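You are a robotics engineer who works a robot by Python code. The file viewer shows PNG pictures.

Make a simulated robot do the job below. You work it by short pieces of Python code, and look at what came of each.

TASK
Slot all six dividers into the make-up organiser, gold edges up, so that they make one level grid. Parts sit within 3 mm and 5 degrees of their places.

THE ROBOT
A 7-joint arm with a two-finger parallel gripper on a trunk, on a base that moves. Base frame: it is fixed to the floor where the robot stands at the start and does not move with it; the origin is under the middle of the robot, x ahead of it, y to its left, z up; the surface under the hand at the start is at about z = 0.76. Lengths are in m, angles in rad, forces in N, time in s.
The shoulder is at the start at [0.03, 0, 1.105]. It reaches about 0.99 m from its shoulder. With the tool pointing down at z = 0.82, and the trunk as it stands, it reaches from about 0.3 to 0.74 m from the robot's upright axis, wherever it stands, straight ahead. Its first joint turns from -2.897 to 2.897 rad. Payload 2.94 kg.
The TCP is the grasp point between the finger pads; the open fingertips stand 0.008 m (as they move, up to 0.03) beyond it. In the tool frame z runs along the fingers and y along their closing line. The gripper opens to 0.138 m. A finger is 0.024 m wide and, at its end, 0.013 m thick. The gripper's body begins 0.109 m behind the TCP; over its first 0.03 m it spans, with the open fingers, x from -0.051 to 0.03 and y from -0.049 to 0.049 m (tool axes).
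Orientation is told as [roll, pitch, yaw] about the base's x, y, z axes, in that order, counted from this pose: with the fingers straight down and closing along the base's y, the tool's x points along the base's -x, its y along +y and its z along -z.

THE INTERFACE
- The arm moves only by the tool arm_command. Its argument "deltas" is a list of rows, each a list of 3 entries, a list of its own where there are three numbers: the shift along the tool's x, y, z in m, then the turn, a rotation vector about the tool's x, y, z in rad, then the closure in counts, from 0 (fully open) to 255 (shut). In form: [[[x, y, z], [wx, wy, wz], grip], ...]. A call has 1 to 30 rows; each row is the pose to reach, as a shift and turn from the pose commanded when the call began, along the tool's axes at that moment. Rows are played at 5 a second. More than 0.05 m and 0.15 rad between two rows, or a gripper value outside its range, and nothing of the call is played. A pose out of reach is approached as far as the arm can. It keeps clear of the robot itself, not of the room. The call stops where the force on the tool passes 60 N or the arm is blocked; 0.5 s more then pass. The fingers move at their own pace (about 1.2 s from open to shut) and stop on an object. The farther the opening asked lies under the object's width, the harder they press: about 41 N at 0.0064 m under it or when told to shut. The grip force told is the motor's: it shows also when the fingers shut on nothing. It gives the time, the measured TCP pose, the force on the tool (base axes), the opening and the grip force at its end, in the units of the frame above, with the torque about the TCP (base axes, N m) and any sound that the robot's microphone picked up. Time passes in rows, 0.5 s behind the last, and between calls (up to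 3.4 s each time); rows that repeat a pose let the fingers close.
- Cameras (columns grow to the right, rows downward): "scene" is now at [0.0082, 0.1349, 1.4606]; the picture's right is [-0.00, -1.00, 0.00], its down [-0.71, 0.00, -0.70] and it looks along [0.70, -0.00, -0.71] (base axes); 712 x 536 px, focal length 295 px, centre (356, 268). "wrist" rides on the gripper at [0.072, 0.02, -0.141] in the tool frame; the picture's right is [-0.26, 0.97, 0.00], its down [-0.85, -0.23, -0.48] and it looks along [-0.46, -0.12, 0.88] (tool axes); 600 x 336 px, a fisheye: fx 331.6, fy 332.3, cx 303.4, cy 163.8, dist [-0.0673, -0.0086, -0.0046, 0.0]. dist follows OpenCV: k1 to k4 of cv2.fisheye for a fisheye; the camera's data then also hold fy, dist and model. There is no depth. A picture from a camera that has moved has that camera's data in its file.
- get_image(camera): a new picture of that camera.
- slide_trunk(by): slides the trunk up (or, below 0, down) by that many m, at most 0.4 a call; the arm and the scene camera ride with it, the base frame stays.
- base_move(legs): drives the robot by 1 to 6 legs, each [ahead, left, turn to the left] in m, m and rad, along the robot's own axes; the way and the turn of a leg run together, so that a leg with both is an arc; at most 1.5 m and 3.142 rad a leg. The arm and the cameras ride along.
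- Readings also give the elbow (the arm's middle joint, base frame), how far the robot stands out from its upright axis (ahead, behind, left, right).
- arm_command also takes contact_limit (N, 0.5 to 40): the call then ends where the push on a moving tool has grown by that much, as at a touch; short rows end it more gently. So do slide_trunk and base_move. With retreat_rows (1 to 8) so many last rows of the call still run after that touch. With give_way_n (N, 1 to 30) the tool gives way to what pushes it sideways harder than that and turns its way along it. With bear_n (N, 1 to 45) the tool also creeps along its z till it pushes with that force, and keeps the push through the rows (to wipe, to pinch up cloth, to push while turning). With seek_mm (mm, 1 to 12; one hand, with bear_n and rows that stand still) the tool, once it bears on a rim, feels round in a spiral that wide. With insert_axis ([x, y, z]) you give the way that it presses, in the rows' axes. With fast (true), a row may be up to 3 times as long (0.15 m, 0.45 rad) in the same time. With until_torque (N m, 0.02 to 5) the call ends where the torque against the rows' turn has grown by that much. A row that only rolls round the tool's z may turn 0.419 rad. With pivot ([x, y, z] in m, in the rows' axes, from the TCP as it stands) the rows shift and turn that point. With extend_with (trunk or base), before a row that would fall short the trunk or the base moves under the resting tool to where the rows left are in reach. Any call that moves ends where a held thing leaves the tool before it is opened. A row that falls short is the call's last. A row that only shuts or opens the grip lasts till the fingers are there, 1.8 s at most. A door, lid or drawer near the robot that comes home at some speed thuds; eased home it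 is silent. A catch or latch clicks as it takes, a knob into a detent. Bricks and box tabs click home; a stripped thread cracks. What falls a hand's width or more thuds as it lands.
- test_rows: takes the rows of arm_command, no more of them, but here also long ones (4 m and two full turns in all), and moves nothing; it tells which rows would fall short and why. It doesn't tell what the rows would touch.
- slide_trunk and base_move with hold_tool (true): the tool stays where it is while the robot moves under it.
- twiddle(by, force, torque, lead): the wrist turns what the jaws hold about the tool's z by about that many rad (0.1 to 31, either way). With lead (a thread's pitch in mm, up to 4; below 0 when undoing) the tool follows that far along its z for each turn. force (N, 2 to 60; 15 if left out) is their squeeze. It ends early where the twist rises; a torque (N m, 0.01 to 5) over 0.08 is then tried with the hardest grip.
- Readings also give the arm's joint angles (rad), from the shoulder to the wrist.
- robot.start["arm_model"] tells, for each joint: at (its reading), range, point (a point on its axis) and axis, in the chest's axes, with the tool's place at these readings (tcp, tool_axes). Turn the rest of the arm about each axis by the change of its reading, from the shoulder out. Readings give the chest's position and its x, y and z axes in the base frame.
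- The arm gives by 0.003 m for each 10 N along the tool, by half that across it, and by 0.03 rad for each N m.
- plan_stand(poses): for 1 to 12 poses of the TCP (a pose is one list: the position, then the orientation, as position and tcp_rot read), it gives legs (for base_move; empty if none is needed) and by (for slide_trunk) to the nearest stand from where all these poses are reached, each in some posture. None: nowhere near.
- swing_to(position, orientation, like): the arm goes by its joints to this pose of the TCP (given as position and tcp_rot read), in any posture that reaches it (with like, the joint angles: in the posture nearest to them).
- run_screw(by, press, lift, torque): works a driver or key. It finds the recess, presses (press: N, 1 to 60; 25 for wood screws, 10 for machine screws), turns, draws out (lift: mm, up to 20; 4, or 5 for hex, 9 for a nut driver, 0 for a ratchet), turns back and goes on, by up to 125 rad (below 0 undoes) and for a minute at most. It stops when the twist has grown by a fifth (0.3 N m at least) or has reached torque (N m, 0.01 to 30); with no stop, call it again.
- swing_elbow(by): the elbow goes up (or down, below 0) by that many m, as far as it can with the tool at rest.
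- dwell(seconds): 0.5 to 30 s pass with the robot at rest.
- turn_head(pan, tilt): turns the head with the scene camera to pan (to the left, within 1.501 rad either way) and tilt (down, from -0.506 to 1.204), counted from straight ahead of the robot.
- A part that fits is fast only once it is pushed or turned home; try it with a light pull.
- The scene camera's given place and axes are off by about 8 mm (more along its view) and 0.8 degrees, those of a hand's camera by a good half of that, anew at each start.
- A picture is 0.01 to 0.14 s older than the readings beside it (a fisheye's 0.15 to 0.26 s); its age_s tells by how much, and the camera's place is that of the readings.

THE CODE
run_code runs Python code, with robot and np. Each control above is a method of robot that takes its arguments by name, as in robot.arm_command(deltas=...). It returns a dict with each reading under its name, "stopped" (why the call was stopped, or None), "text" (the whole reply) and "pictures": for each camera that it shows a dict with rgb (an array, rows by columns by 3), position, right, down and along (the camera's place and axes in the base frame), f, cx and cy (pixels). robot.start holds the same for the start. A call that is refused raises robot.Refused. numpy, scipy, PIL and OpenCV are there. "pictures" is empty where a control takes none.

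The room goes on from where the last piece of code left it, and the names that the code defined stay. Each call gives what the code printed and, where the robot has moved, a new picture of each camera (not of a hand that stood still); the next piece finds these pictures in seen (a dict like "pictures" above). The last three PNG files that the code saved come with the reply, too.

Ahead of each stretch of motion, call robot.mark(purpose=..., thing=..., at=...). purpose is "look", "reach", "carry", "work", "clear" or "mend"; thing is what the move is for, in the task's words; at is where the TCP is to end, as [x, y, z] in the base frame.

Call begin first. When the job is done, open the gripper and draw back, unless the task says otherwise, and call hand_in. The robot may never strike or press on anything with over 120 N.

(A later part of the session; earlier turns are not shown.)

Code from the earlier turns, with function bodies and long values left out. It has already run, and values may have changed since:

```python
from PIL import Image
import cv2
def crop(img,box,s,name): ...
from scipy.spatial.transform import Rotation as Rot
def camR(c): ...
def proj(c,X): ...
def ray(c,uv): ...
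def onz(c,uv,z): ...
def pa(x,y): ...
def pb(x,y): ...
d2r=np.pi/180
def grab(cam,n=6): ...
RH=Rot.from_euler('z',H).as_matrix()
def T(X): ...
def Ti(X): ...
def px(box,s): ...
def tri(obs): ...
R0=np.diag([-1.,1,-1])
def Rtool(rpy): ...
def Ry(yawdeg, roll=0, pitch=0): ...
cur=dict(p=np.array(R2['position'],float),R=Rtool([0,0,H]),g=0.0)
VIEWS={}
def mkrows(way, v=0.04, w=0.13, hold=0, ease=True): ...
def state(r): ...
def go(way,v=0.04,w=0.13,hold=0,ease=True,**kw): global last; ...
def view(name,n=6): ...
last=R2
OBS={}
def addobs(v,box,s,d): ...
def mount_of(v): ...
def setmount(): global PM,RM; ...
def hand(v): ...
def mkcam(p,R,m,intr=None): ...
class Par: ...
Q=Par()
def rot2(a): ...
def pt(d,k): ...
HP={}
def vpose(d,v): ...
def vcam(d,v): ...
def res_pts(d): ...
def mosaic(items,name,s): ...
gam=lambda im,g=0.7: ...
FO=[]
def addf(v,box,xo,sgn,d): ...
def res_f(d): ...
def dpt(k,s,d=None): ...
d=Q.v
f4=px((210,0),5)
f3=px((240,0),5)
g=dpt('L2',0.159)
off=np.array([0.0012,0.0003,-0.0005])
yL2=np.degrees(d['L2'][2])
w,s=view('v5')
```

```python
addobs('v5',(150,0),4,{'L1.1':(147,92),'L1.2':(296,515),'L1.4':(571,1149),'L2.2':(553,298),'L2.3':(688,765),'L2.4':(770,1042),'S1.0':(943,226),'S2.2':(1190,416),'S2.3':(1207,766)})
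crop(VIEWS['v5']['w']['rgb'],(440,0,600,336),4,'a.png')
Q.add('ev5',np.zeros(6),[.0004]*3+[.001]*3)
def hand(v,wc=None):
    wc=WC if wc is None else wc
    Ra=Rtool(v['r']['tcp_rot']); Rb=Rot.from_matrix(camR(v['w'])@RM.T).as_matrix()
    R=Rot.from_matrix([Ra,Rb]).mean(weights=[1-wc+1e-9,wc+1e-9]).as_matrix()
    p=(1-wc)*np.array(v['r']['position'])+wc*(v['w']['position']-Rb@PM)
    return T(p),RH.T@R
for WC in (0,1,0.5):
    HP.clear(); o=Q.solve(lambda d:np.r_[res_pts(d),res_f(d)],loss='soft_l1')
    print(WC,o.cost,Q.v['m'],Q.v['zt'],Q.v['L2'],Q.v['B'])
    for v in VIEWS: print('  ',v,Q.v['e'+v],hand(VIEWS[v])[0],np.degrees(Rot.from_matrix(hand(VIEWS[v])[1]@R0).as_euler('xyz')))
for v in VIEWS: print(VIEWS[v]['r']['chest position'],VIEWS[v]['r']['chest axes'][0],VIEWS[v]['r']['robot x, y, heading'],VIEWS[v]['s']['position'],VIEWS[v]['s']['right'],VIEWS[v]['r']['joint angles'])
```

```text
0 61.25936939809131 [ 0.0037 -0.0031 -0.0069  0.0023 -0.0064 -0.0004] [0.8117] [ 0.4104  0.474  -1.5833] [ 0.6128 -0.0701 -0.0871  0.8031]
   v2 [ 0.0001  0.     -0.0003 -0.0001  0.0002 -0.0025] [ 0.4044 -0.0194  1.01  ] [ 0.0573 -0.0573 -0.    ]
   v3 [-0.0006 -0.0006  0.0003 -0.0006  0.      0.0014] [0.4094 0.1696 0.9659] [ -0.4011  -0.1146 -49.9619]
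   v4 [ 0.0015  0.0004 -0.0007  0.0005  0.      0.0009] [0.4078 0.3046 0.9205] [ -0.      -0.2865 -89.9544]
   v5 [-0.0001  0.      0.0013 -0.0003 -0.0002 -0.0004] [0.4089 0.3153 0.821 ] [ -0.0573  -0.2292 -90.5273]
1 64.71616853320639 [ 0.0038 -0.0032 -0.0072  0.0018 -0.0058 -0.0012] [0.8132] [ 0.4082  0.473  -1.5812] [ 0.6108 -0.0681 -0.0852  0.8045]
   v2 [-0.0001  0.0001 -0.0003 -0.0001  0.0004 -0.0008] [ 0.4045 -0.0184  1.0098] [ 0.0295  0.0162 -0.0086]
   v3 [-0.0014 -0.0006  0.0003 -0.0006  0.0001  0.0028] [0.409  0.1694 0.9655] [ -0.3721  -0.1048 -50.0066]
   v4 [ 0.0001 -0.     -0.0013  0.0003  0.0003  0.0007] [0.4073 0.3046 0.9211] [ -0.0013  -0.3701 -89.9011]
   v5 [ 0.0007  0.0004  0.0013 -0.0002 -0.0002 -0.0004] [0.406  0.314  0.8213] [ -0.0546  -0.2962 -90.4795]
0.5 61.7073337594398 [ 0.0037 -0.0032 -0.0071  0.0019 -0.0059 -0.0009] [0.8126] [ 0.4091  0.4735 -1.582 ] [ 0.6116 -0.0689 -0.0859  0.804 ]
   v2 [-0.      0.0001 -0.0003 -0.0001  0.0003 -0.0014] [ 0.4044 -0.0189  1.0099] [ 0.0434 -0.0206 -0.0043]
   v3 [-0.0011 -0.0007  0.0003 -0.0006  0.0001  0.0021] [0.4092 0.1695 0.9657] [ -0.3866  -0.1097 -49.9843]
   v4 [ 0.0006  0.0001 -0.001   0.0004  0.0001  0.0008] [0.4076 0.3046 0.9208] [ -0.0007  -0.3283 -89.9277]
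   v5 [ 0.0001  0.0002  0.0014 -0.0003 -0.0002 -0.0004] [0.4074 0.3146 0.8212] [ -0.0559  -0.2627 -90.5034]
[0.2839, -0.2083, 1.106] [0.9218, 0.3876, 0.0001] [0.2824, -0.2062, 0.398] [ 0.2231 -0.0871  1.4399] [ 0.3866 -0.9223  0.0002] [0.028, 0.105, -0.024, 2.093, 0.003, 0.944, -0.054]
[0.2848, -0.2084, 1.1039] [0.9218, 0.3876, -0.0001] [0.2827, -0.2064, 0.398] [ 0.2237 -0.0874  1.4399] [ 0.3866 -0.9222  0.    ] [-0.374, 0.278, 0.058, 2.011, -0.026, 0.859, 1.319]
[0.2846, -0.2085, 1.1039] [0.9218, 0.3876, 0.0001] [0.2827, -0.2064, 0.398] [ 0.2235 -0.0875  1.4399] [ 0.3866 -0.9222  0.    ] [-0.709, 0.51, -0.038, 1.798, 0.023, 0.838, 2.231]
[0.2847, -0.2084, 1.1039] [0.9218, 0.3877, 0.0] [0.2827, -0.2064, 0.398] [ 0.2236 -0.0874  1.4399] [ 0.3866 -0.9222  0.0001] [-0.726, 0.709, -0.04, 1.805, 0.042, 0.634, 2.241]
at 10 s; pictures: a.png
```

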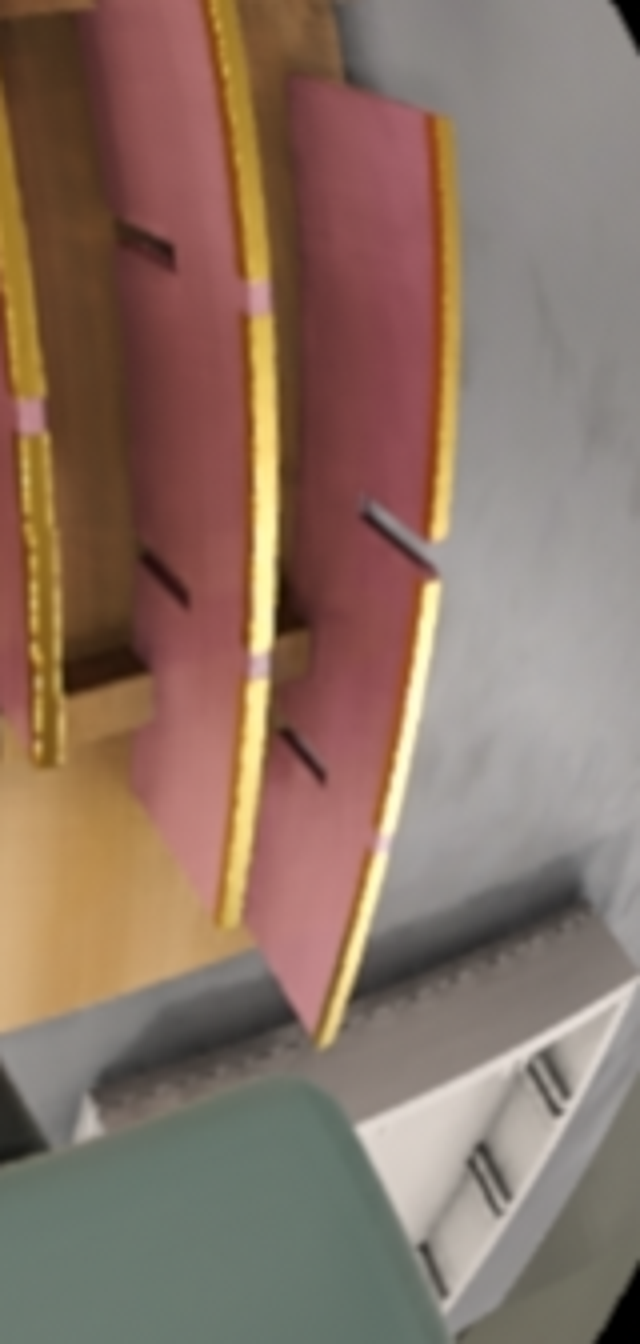

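```python
AM=robot.start['arm_model']
def fk(q):
    R=np.eye(3);t=np.zeros(3)
    for i in range(7):
        ax=np.array(AM['axis'][i]);ax=ax/np.linalg.norm(ax); P_=np.array(AM['point'][i]); Ri=Rot.from_rotvec(ax*(q[i]-AM['at'][i])).as_matrix()
        t=t+R@(P_-Ri@P_); R=R@Ri
    return R@np.array(AM['tcp'])+t,R@Rot.from_matrix(np.array(AM['tool_axes']).T).as_matrix()
def fks(r):
    p,R=fk(r['joint angles']); Rc=RH.T@np.array(r['chest axes']).T
    Rc=np.eye(3)
    return T(r['chest position'])+Rc@p,Rc@R
eul=lambda R:np.degrees(Rot.from_matrix(R@R0).as_euler('xyz'))
addobs('v5',(440,0),4,{'S3.1':(257,298),'S3.2':(259,665),'S3.3':(230,925),'S4.0':(446,118),'S4.1':(435,560),'S4.2':(382,843),'S4.3':(323,1046)})
for v in VIEWS: Q.sig['e'+v]=np.array([.0006]*3+[.001]*3)
o=Q.solve(lambda d:np.r_[res_pts(d),res_f(d)],loss='soft_l1')
for v in VIEWS:
    p,R=fks(VIEWS[v]['r']); pb,Rb=vpose(Q.v,v); print(v,'fk',p,eul(R),' BA',pb,eul(Rb),' diff',(pb-p)*1000)
for k in ['m','L2','zt','sL','sS','B','Bs']: print(k,Q.v[k],Q.sd[k])
p,R=vpose(Q.v,'v5')
for s in (0,0.159,0.3175): print(R.T@(dpt('L2',s)-p))
```

```text
v2 fk [ 0.4046 -0.0191  1.0107] [-0.0017  0.0243  0.0137]  BA [ 0.4044 -0.0188  1.0091] [ 0.0318 -0.0065 -0.0682]  diff [-0.2509  0.2238 -1.654 ]
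v3 fk [0.4104 0.1701 0.9643] [ -0.3803  -0.1193 -49.9767]  BA [0.4079 0.1689 0.9664] [ -0.3983  -0.1237 -49.7834]  diff [-2.4894 -1.1287  2.1099]
v4 fk [0.4095 0.3049 0.9196] [ -0.1267  -0.2094 -89.9968]  BA [0.4083 0.305  0.9197] [ -0.0166  -0.2989 -89.8285]  diff [-1.1959  0.0929  0.1265]
v5 fk [0.4089 0.3144 0.8198] [ -0.2015  -0.2611 -90.4964]  BA [0.4076 0.3147 0.8228] [ -0.0212  -0.2926 -90.5814]  diff [-1.2637  0.2659  2.9202]
m [ 0.0041 -0.0034 -0.0069  0.001  -0.0085 -0.0014] [0.0005 0.0003 0.0012 0.0014 0.0025 0.0013]
L2 [ 0.4091  0.4734 -1.5814] [0.0007 0.0009 0.0024]
zt [0.8127] [0.0016]
sL [0.0545 0.1144 0.1837 0.2432 0.3174] [0.0006 0.0006 0.0007 0.0008 0.0011]
sS [0.0768 0.1386 0.1977] [0.0004 0.0005 0.0007]
B [ 0.6121 -0.0686 -0.0853  0.8044] [0.0013 0.0012 0.0038 0.0019]
Bs [0.2142 0.3321] [0.0012 0.0018]
[ 0.1588 -0.0001  0.0093]
[-0.0002 -0.0002  0.0101]
[-0.1587 -0.0003  0.0109]
at 10 s; pictures: none, as the robot has not moved
```

```python
go([(cur['p'],cur['R'],255)],hold=1); w,s=view('v6')
robot.mark(purpose='carry',thing='dark long divider',at=Ti([0.64,-0.07,0.82]).tolist())
crop(w['rgb'],(150,0,500,336),3,'a.png')
```

```text
2 rows stand pos [0.4088 0.3153 0.821 ] rpy(deg) [ -0.06  -0.17 -90.87] F [-0.5479 -0.529  -0.6   ] M [0.0417 0.0476 0.05  ] open 0.0041 gf 38.4 stop None t 10.8
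v6 mount [ 0.0736  0.0176 -0.1404] [-0.3453 -0.4547  1.793 ]
at 11 s; pictures: scene, wrist, a.png
```

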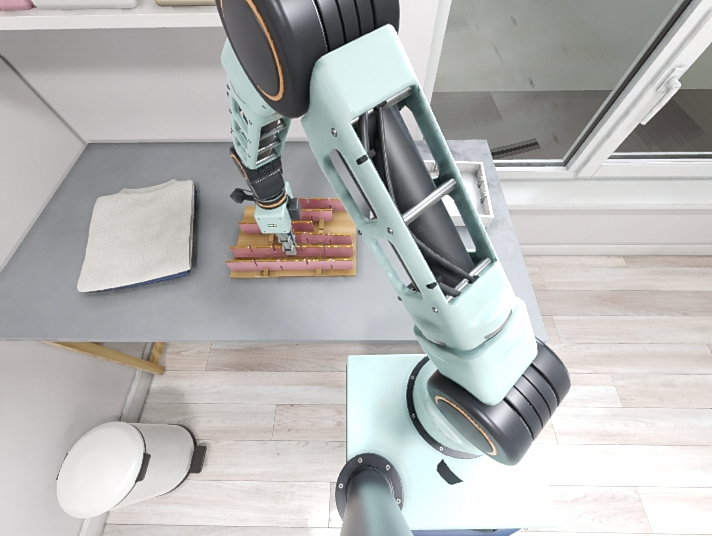

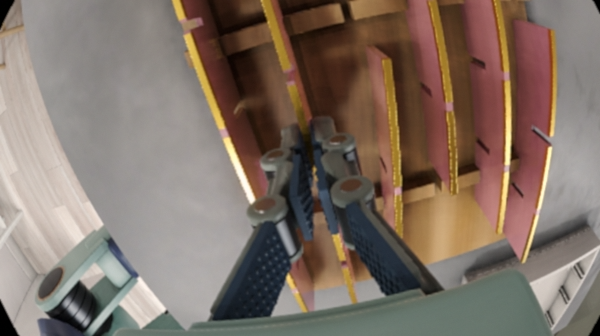

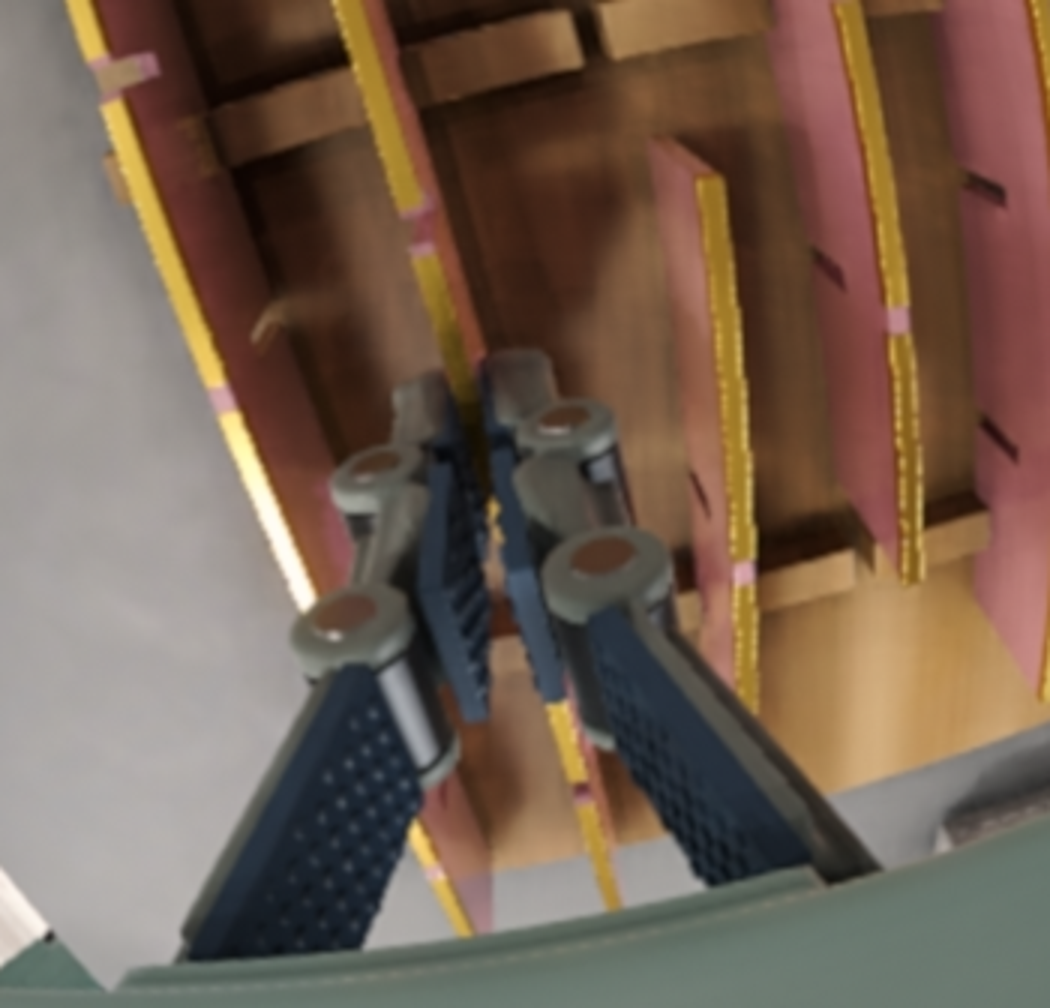

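```python
p0=T(cur['p'])
way=[(Ti(p0+[0,0,0.03]),cur['R'],255),(Ti(p0+[0,0,0.066]),cur['R'],255),(Ti([0.44,0.28,0.90]),Ry(-91.3),255),(Ti([0.625,0.065,0.895]),Ry(-94.9),255)]
go(way,v=0.035); w,s=view('v7')
crop(w['rgb'],(100,0,520,336),3,'a.png')
```

```text
13 rows stand pos [0.6243 0.0645 0.8946] rpy(deg) [  0.34   0.   -94.65] F [ 0.1069 -0.2619  0.    ] M [0.0262 0.0107 0.04  ] open 0.0041 gf 38.2 stop None t 13.8
v7 mount [ 0.0747  0.0176 -0.1408] [-0.3478 -0.4534  1.7945]
at 14 s; pictures: scene, wrist, a.png
```

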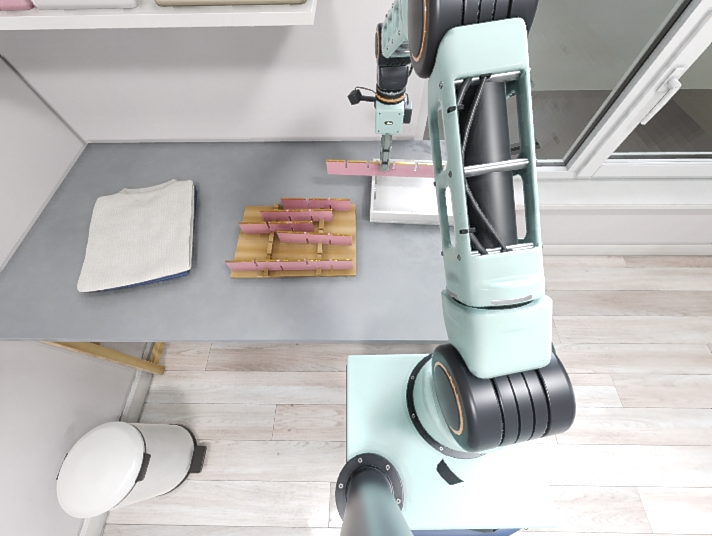

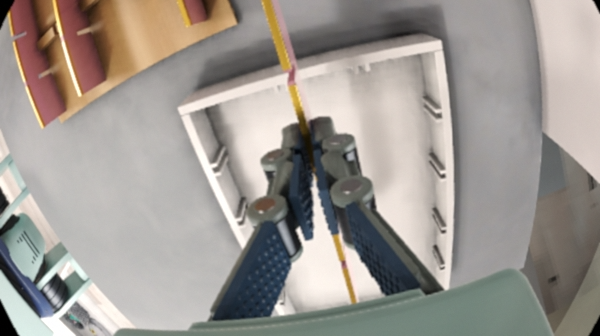

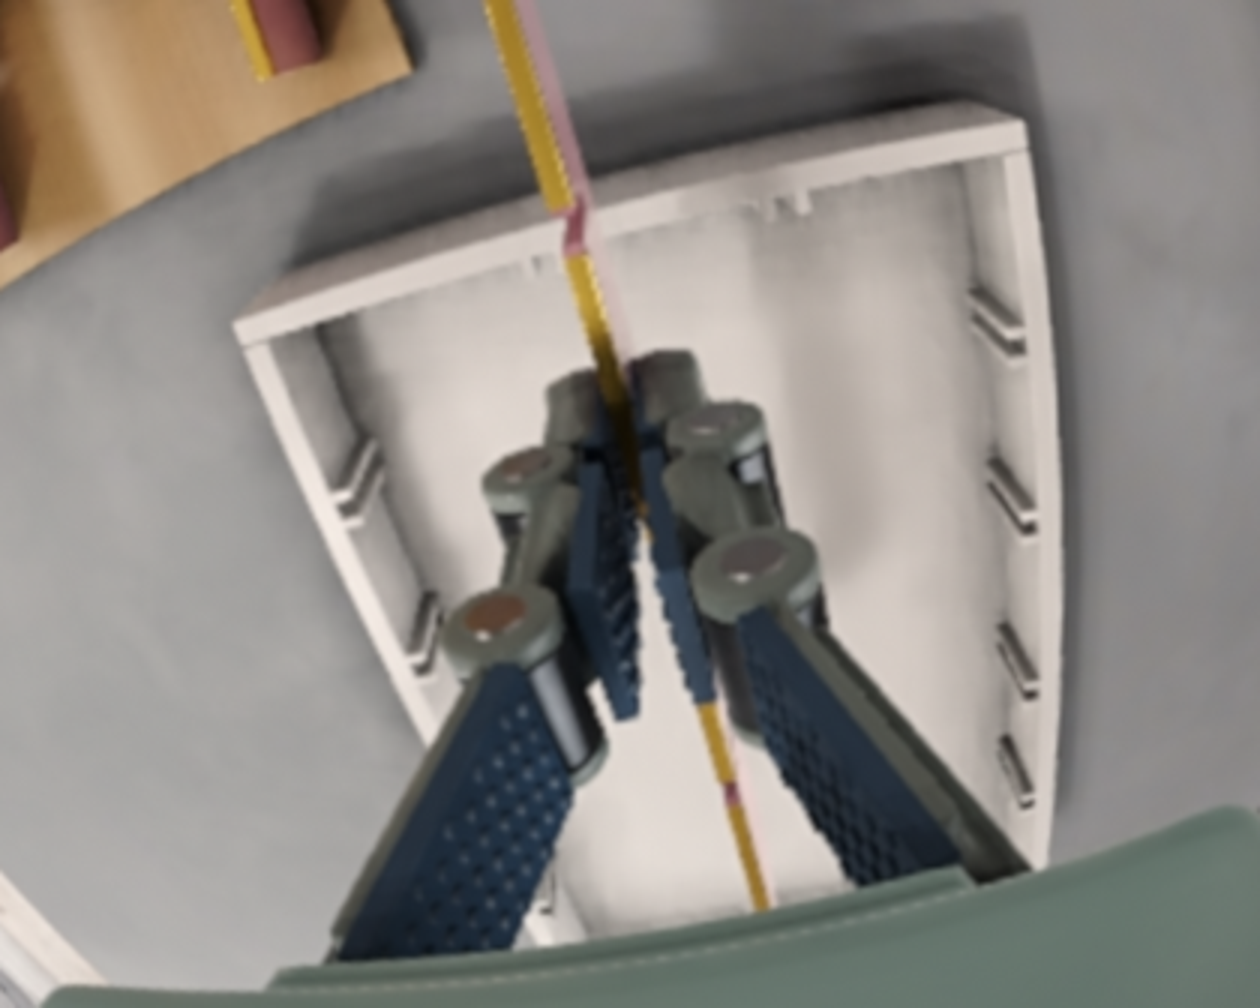

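```python
W7=VIEWS['v7']['w']['rgb']
def stretch(im,lo=90,hi=240): return np.clip((im.astype(float)-lo)/(hi-lo)*255,0,255).astype(np.uint8)
mosaic([(stretch(W7,140,240),(260,50,385,110))],'a.png',12)
mosaic([(W7,(410,85,460,190)),(W7,(200,135,255,235))],'b.png',11)
```

```text
at 14 s; pictures: a.png, b.png
```

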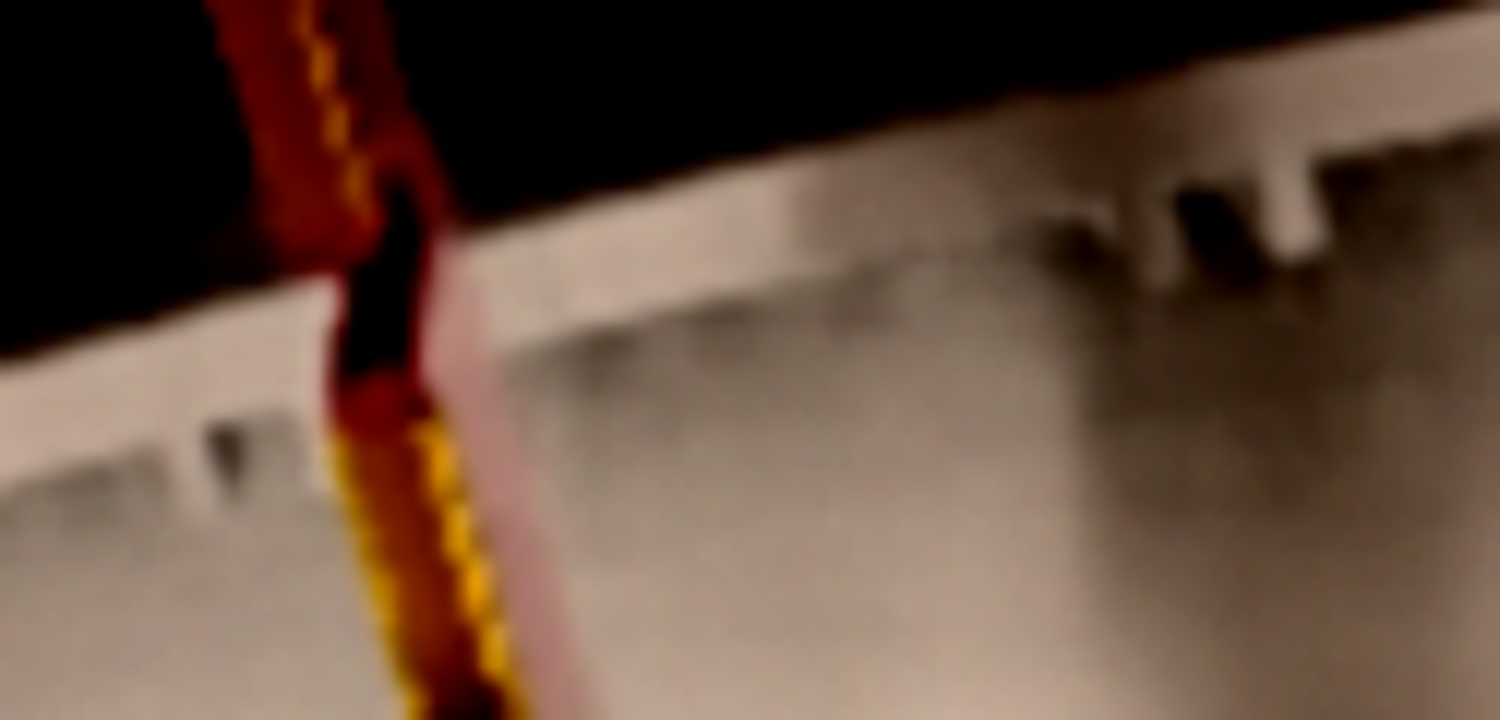

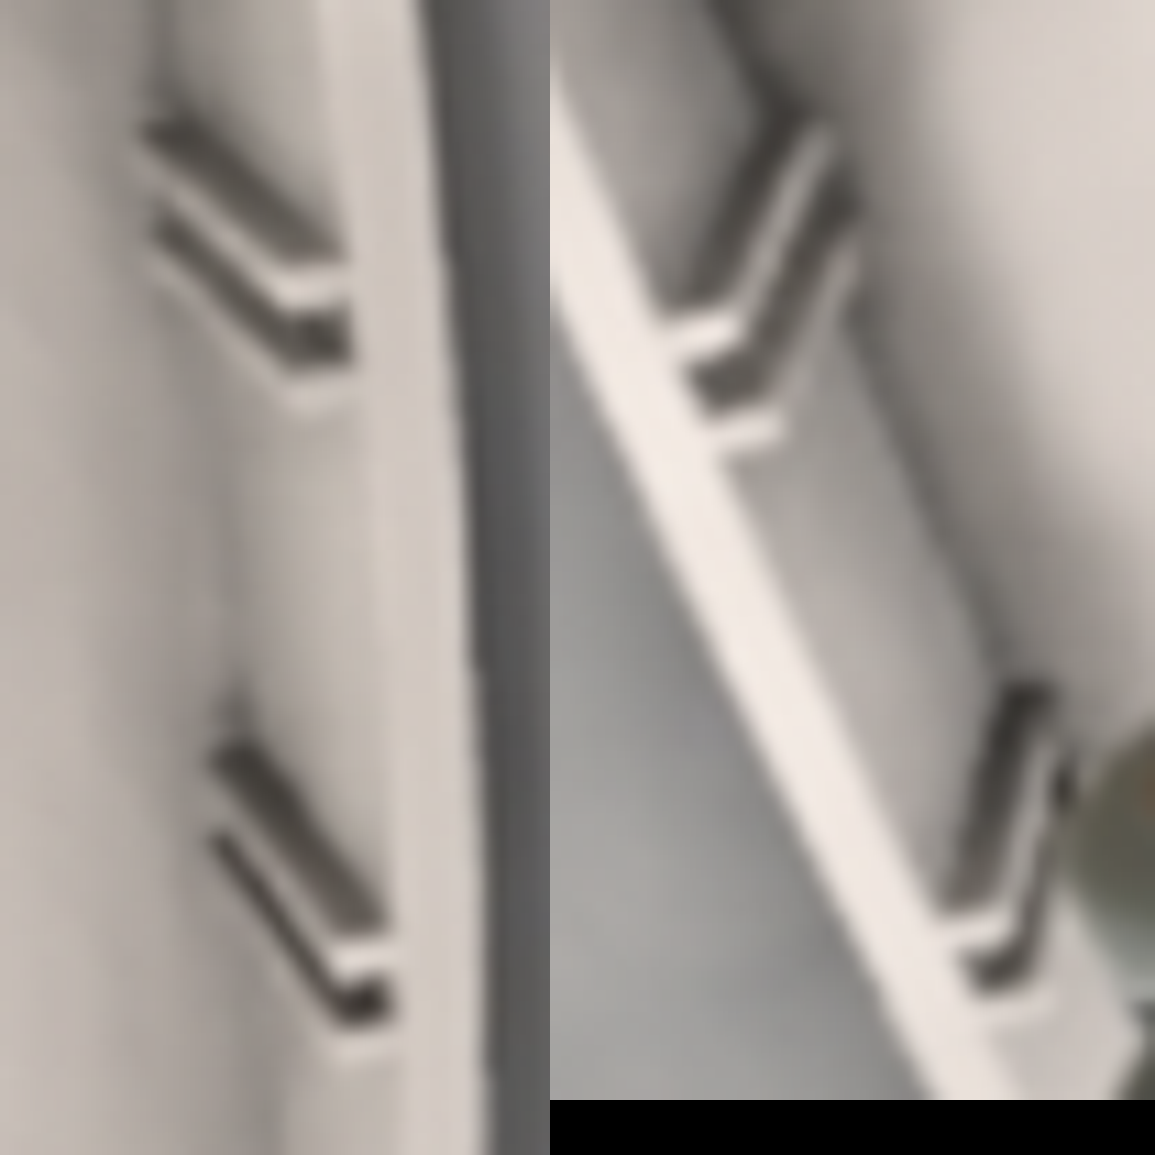

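```python
from scipy.ndimage import map_coordinates, gaussian_filter1d
for v in ('v6','v7'): Q.add('e'+v,np.zeros(6),[.0006]*3+[.001]*3)
addobs('v7',(100,0),3,{'B.nl':(232,323),'B.fl':(1026,120),'S4.3':(264,80)})
addobs('v7',(0,0),1,{'L1.5':(44.5,126),'S1.3':(81.5,94)})
Q.add('intr',[0,0,0],[.004,1.0,1.0])
def vcam(d,v):
    c=mkcam(*vpose(d,v),d['m']); i=d['intr']; c['f']*=1+i[0]; c['fy']*=1+i[0]; c['cx']+=i[1]; c['cy']+=i[2]; return c
def tcam(d):
    c=mkcam(np.zeros(3),np.eye(3),d['m']); i=d['intr']; c['f']*=1+i[0]; c['fy']*=1+i[0]; c['cx']+=i[1]; c['cy']+=i[2]; return c
def res_f(d):
    c=tcam(d); out=[]
    for v,sg,k,uv in FO:
        q=d['f'+k] if k!='B' else d['fA']*[-1,1,1]
        X=[q[0],sg*(VIEWS[v]['r']['opening']/2+q[1]),q[2]+{'v2':0,'v3':d['fdz'][0],'v4':d['fdz'][1]}[v]]
        out.append((proj(c,X)[0]-uv)/0.5)
    return np.concatenate(out)
o=Q.solve(lambda d:np.r_[res_pts(d),res_f(d)],loss='soft_l1')
for k in ['m','intr','zt','sL','sS','B','Bs','ev7','ev5','ev3']: print(k,Q.v[k],Q.sd[k])
def B2S(d,q,key='B'):  # box frame (u: toward far wall, v: to the left, w: above rim) -> stand
    q=np.atleast_2d(np.asarray(q,float)); return np.c_[d[key][:2]+q[:,:2]@rot2(d[key][2]).T,d[key][3]+q[:,2]]
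def ortho(v,ur,vr,res=0.00025,w=0,d=None,key='B'):
    d=d or Q.v; us=np.arange(ur[1],ur[0],-res); vs=np.arange(vr[1],vr[0],-res); U,V_=np.meshgrid(us,vs,indexing='ij')
    uv=proj(vcam(d,v),B2S(d,np.c_[U.ravel(),V_.ravel(),np.full(U.size,w)],key)).astype(np.float32)
    return cv2.remap(VIEWS[v]['w']['rgb'],uv[:,0].reshape(U.shape),uv[:,1].reshape(U.shape),cv2.INTER_CUBIC)
ims=[ortho(v,(-0.12,0.12),(-0.18,0.18),0.0005) for v in ('v2','v3','v4','v7')]
for im in ims:
    a,b=Q.v['Bs']/2; cv2.rectangle(im,(int((0.18-b)/.0005),int((0.12-a)/.0005)),(int((0.18+b)/.0005),int((0.12+a)/.0005)),(255,0,0),1)
Image.fromarray(np.vstack([np.hstack(ims[:2]),np.hstack(ims[2:])])).save('a.png')
```

```text
m [ 0.0035 -0.0028 -0.0065 -0.0013 -0.0033 -0.002 ] [0.0006 0.0003 0.0013 0.0036 0.0039 0.0023]
intr [-0.0032  1.7316 -1.4067] [0.0025 1.1841 1.0128]
zt [0.8104] [0.0016]
sL [0.0548 0.115  0.1847 0.2447 0.3194] [0.0006 0.0008 0.0009 0.0012 0.0016]
sS [0.0773 0.1394 0.199 ] [0.0005 0.0007 0.001 ]
B [ 0.6151 -0.0729 -0.0839  0.8012] [0.0014 0.0021 0.0027 0.0018]
Bs [0.2174 0.3365] [0.0014 0.002 ]
ev7 [-0.0017  0.0028  0.0003  0.0003  0.0008 -0.0002] [0.0014 0.0012 0.0006 0.001  0.0014 0.001 ]
ev5 [ 0.0008  0.0003  0.0005 -0.0005 -0.0008 -0.0013] [0.0007 0.0005 0.0007 0.0011 0.0013 0.0015]
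ev3 [-0.0006 -0.0013  0.0004 -0.0004  0.      0.0036] [0.0006 0.0009 0.0006 0.0011 0.001  0.0021]
at 14 s; pictures: a.png
```

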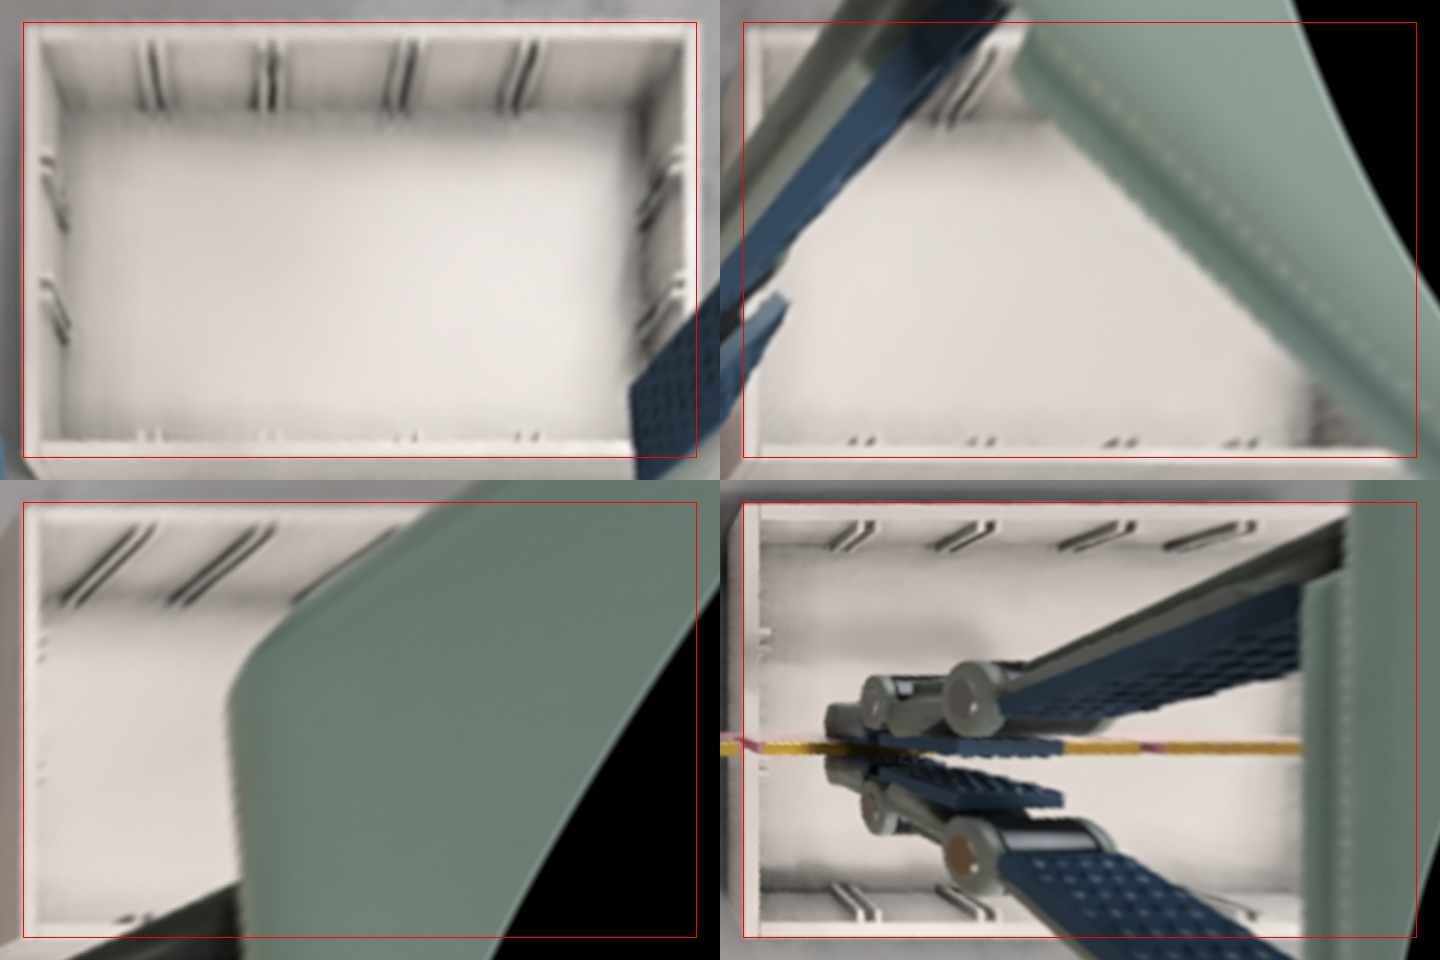

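```python
Q.add('Bt',0.008,.003); Q.add('ebias',0.0,0.4)
def edge_pts(d,side,io,t):
    a,b=d['Bs']/2-(d['Bt'][0] if io=='i' else 0); t=np.asarray(t)
    if side in 'nf': return np.c_[np.full(len(t),a if side=='f' else -a),t,0*t]
    return np.c_[t,np.full(len(t),b if side=='l' else -b),0*t]
EDG={}
GV=np.array([0.105,0.0447,-0.025,-0.085]); GU=np.array([-0.0222,0.040])
def find_edges(v,d=None,rng=2.5,key='B',ming=2.5):
    d=d or Q.v; c=vcam(d,v); im=VIEWS[v]['w']['rgb'].astype(float); g=im.mean(2); out=[]
    for side in 'nflr':
        for io in 'oi':
            Lh=(d['Bs'][1] if side in 'nf' else d['Bs'][0])/2-0.012
            t=np.arange(-Lh,Lh,0.004); G=GV if side in 'nf' else GU
            if io=='i': t=t[np.min(abs(t[:,None]-G),1)>0.009]
            X=edge_pts(d,side,io,t); uv=proj(c,B2S(d,X,key)); uv2=proj(c,B2S(d,edge_pts(d,side,io,t+0.001),key)); uvo=proj(c,B2S(d,edge_pts(d,side,'i' if io=='o' else 'o',t),key))
            tg=uv2-uv; tg/=np.linalg.norm(tg,axis=1,keepdims=True); nr=np.c_[-tg[:,1],tg[:,0]]; nr*=np.sign(((uv-uvo)*nr).sum(1))[:,None]  # away from the rim's top
            s=np.arange(-5,5.01,0.25); keep=[]
            for i in range(len(t)):
                if not(6<uv[i,0]<594 and 6<uv[i,1]<330): continue
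                pts=uv[i]+s[:,None]*nr[i]
                col=np.stack([np.mean([map_coordinates(im[...,k],(pts+j*tg[i])[:,::-1].T,order=1) for j in(-1,0,1)],0) for k in range(3)],1)
                if (col[:,1]-col[:,0]).max()>4 or (col[:,2]-col[:,0]).max()>12 or ((col[:,0]-col[:,1])>26).any() or (col[:,1]-col[:,2]).max()>22 or col.mean(1).min()<60 or col.mean(1).max()<160: continue
                pr=col.mean(1); gr=-gaussian_filter1d(pr,2,order=1)*4; m=np.where(abs(s)<=rng)[0]; j=m[np.argmax(gr[m])]
                if j in(m[0],m[-1]) or gr[j]<ming: continue
                wv=np.clip(gr[j-6:j+7]-0.5*gr[j],0,None); off=(wv*s[j-6:j+7]).sum()/wv.sum()
                keep.append((t[i],*(uv[i]+off*nr[i]),*nr[i],gr[j]))
            if len(keep)>2: out.append((side,io,np.array(keep)))
    EDG[v]=out; return out
BK={}
def res_e(d,views=None):
    out=[np.zeros(0)]
    for v in (views or EDG):
        c=vcam(d,v)
        for side,io,K in EDG[v]:
            uv=proj(c,B2S(d,edge_pts(d,side,io,K[:,0]),BK.get(v,'B')))
            out.append((((uv-K[:,1:3])*K[:,3:5]).sum(1)+d['ebias'][0])/np.where(K[:,5]>6,0.5,0.9))
    return np.concatenate(out)
for it in range(2):
    for v in ('v2','v3','v4','v5','v7'): find_edges(v)
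    o=Q.solve(lambda d:np.r_[res_pts(d),res_f(d),res_e(d)],loss='soft_l1')
for k in ['m','intr','zt','sL','sS','B','Bs','Bt','ebias','ev2','ev3','ev4','ev5','ev7']: print(k,Q.v[k],Q.sd[k])
for v in EDG:
    c=vcam(Q.v,v); print(v,[(s+io,len(K),round(float(np.mean(((proj(c,B2S(Q.v,edge_pts(Q.v,s,io,K[:,0])))-K[:,1:3])*K[:,3:5]).sum(1))),2)) for s,io,K in EDG[v]])
rr=res_pts(Q.v).reshape(-1,2)*.5; print('rms',rr.std())
for k,e in zip(OBS,rr):
    if abs(e).max()>0.9: print(k,e)
def show_edges(v,name,s=3):
    im=cv2.resize(VIEWS[v]['w']['rgb'],None,fx=s,fy=s,interpolation=cv2.INTER_CUBIC)
    for side,io,K in EDG[v]:
        for u in K[:,1:3]: cv2.circle(im,tuple(int(round(x)) for x in (u+.5)*s-.5),1,(255,0,0),-1)
    Image.fromarray(im).save(name)
show_edges('v7','a.png')
```

```text
m [ 0.0042 -0.0031 -0.0069 -0.0007 -0.0076 -0.0021] [0.0005 0.0003 0.0013 0.0026 0.0024 0.0018]
intr [-0.0011  0.9692 -0.6899] [0.0017 0.8738 0.5761]
zt [0.8113] [0.0017]
sL [0.0547 0.115  0.1849 0.2448 0.3196] [0.0006 0.0008 0.001  0.0013 0.0017]
sS [0.0773 0.1394 0.199 ] [0.0005 0.0007 0.001 ]
B [ 0.6152 -0.0724 -0.0835  0.8012] [0.0013 0.0021 0.0015 0.0017]
Bs [0.216  0.3365] [0.0011 0.0017]
Bt [0.0072] [0.0001]
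ebias [0.3181] [0.0409]
ev2 [-0.0002 -0.0015 -0.0012  0.0011 -0.0005 -0.0016] [0.0005 0.0018 0.0009 0.0014 0.001  0.0011]
ev3 [-0.0003 -0.0013  0.0011 -0.0006  0.      0.0092] [0.0005 0.0008 0.0008 0.0011 0.0009 0.0011]
ev4 [ 0.0017  0.0003 -0.0012  0.0011  0.0012  0.0044] [0.0007 0.0005 0.0008 0.0014 0.0014 0.0011]
ev5 [ 0.0009  0.0002  0.001  -0.0013 -0.0009 -0.0002] [0.0007 0.0005 0.0008 0.0015 0.0013 0.0009]
ev7 [-0.0016  0.0033  0.      0.0024  0.0013 -0.0007] [0.0014 0.0012 0.0005 0.0019 0.0019 0.001 ]
v2 [('no', 73, -0.26), ('ni', 54, -0.26), ('fo', 79, -0.3), ('fi', 60, -0.36), ('lo', 48, -0.34), ('li', 38, -0.4), ('ro', 30, -0.22), ('ri', 23, -0.16)]
v3 [('no', 76, -0.27), ('ni', 55, -0.2), ('fo', 6, -0.27), ('fi', 6, -0.43), ('lo', 14, -0.1), ('li', 16, -0.1)]
v4 [('no', 6, -0.37), ('ni', 11, -0.25), ('fo', 46, -0.39), ('fi', 33, -0.41), ('lo', 48, -0.21), ('li', 36, 0.01)]
v5 [('fo', 45, -0.51), ('fi', 32, -0.8), ('lo', 32, -0.32), ('li', 22, -0.26)]
v7 [('no', 38, -0.27), ('ni', 28, -0.23), ('fo', 71, -0.44), ('fi', 46, -0.63), ('lo', 43, -0.33), ('li', 35, -0.37)]
rms 0.43421976664783013
('v4', 'S4.3') [-0.0678 -1.1362]
('v3', 'S1.3') [-1.1302  0.1465]
('v3', 'S4.0') [1.2016 0.5201]
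('v3', 'S4.1') [ 0.0913 -1.0592]
('v2', 'S1.3') [0.6967 1.1049]
('v4', 'B.fl') [-0.4145 -1.3562]
('v7', 'B.fl') [-1.2515  0.367 ]
('v7', 'L1.5') [-1.3918  1.2457]
('v7', 'S1.3') [-1.0131  0.645 ]
at 14 s; pictures: a.png
```

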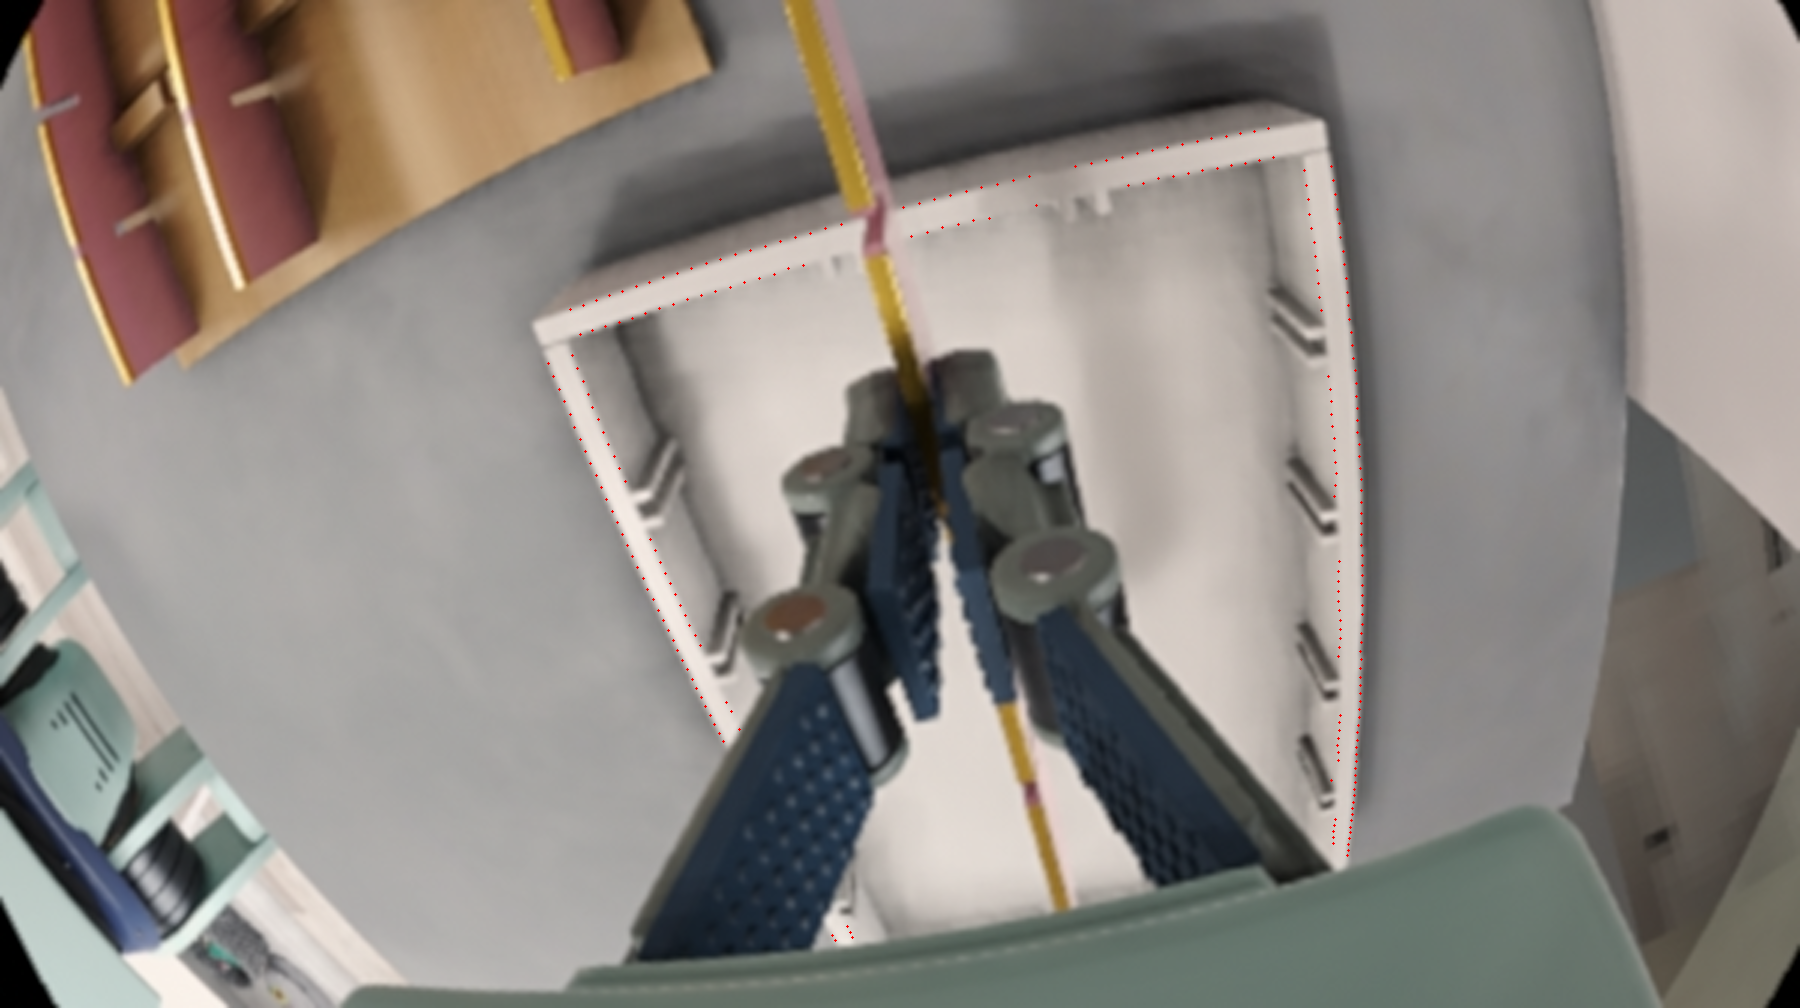

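```python
r1=robot.get_image(camera='wrist'); print(r1['text'],r1['taken']); 
w=grab('wrist',6); r2=robot.get_image(camera='wrist'); print(r2['text'],r2['taken'])
print(w['position'],VIEWS['v7']['w']['position'],w['age_s'])
def shift(a,b,box):
    A_=cv2.cvtColor(a,cv2.COLOR_RGB2GRAY)[box[1]:box[3],box[0]:box[2]].astype(np.float32);B_=cv2.cvtColor(b,cv2.COLOR_RGB2GRAY)[box[1]:box[3],box[0]:box[2]].astype(np.float32)
    M=np.eye(2,3,dtype=np.float32); cc,M=cv2.findTransformECC(A_,B_,M,cv2.MOTION_TRANSLATION); return M[:,2],cc
for other in (VIEWS['v7']['w']['rgb'],last['pictures']['wrist']['rgb'],seen['wrist']['rgb']):
    print(shift(w['rgb'],other,(400,20,470,190)),shift(w['rgb'],other,(165,80,250,180)))
```

```text
taken 
taken 
[0.8271 0.1693 1.0355] [0.8271 0.1693 1.0355] 0.252
Traceback (most recent call last):
  File "code23", line 8, in <module>
    for other in (VIEWS['v7']['w']['rgb'],last['pictures']['wrist']['rgb'],seen['wrist']['rgb']):
                                          ~~~~~~~~~~~~~~~~^^^^^^^^^
KeyError: 'wrist'
at 14 s; pictures: none, as the robot has not moved
```

```python
for other in (VIEWS['v7']['w']['rgb'],seen['wrist']['rgb'],r1['pictures']['wrist']['rgb']):
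    print(shift(w['rgb'],other,(400,20,470,190)),shift(w['rgb'],other,(165,80,250,180)),np.abs(other.astype(float)-w['rgb']).mean())
print(last['text'])
```

```text
(array([ 0.0013, -0.0025], dtype=float32), 0.9999872058473323) (array([ 0.0011, -0.0022], dtype=float32), 0.9999862183308895) 4.445856481481481
(array([-0.0015, -0.005 ], dtype=float32), 0.9999697353223234) (array([-0.0053, -0.002 ], dtype=float32), 0.9997726873447366) 12.581871693121693
(array([0.0016, 0.0041], dtype=float32), 0.999970956901753) (array([ 0.0073, -0.0031], dtype=float32), 0.9999682433674709) 1.247511574074074
t: 13.8
position: [0.8344, 0.0931, 0.8946]
tcp_rot: [0.006, 0.0, -1.254]
ft_force: [0.2, -0.2, 0.0]
moment: [0.02, 0.02, 0.04]
opening: 0.0041
finger_force: 38.2
joint angles: [-0.166, 0.813, -0.091, 1.337, 0.079, 0.991, 1.714]
elbow: [0.5509, -0.0461, 1.3257]
joints allow a turn about the tool's z of: [1.745, -5.411]
trunk travel left (down, up): [-0.325, 0.129]
robot x, y, heading: [0.2827, -0.2064, 0.398]
stands out: [0.674, 0.283, 0.283, 0.283]
chest position: [0.2848, -0.2084, 1.104]
chest axes: [[0.9218, 0.3877, -0.0002], [-0.3877, 0.9218, 0.0], [0.0002, 0.0, 1.0]]
head pan, tilt: [-0.002, 1.052]
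at 14 s; pictures: none, as the robot has not moved
```

```python
last=robot.dwell(seconds=0.5); print(state(last)); w,s=view('v8')
print(shift(w['rgb'],W7,(400,20,470,190)),shift(w['rgb'],W7,(165,80,250,180)),w['position'])
```

```text
stand pos [0.6241 0.0647 0.895 ] rpy(deg) [  0.46   0.   -94.65] F [ 0.9166  0.374  -0.7   ] M [-0.0053  0.0131 -0.01  ] open 0.0041 gf 38.4 stop None t 14.3
v8 mount [ 0.0749  0.0177 -0.1408] [-0.348  -0.4545  1.7943]
(array([3.2457, 2.3671], dtype=float32), 0.9803860563048692) (array([5.094 , 1.6612], dtype=float32), 0.9929233224046544) [0.8266 0.1695 1.0359]
at 14 s; pictures: scene, wrist
```

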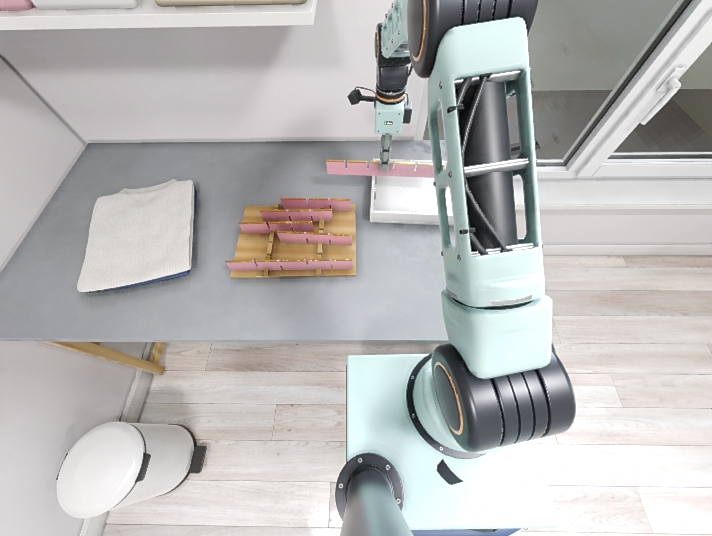

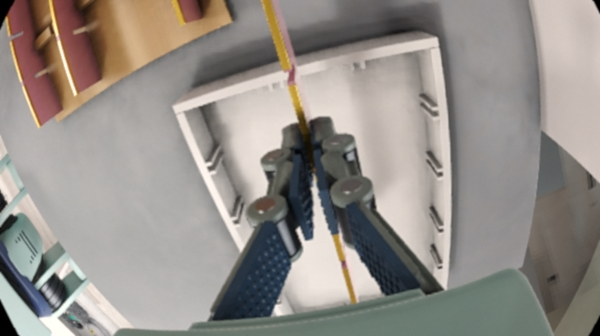

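```python
LAG={'v3':0.0455*np.array([0.0056,0.1894,-0.045,0,0,-50*d2r]),'v4':0.0614*np.array([0,0.135,-0.045,0,0,-40*d2r]),'v5':np.array([0,0,-0.0074,0,0,0]),'v7':0.012/0.284*np.array([0.185,-0.215,-0.005,0,0,-3.6*d2r])}
Q.add('lam',0.3,0.15); Q.add('ev8',np.zeros(6),[.0005]*3+[.001]*3); Q.add('dop',[0.001,0.001],.002)
for v in LAG: Q.add('e'+v,np.zeros(6),[.0008]*3+[.0015]*3)
Q.add('ev2',np.zeros(6),[.001]*3+[.002]*3); Q.add('intr',[0,0,0],[.001,0.4,0.4])
def vpose(d,v):
    if v not in HP: HP[v]=hand(VIEWS[v])
    p,R=HP[v]; e=d.get('e'+v,np.zeros(6))
    if v in LAG: e=e-d['lam'][0]*LAG[v]
    return p+e[:3],Rot.from_rotvec(e[3:]).as_matrix()@R
setmount(); HP.clear()
W8=VIEWS['v8']['w']['rgb']; W6=VIEWS['v6']['w']['rgb']
crop(gam(W8),(235,105,385,245),8,'a.png'); crop(W6,(170,0,570,320),4,'b.png'); crop(W8,(0,0,300,140),5,'c.png')
```

```text
at 14 s; pictures: a.png, b.png, c.png
```

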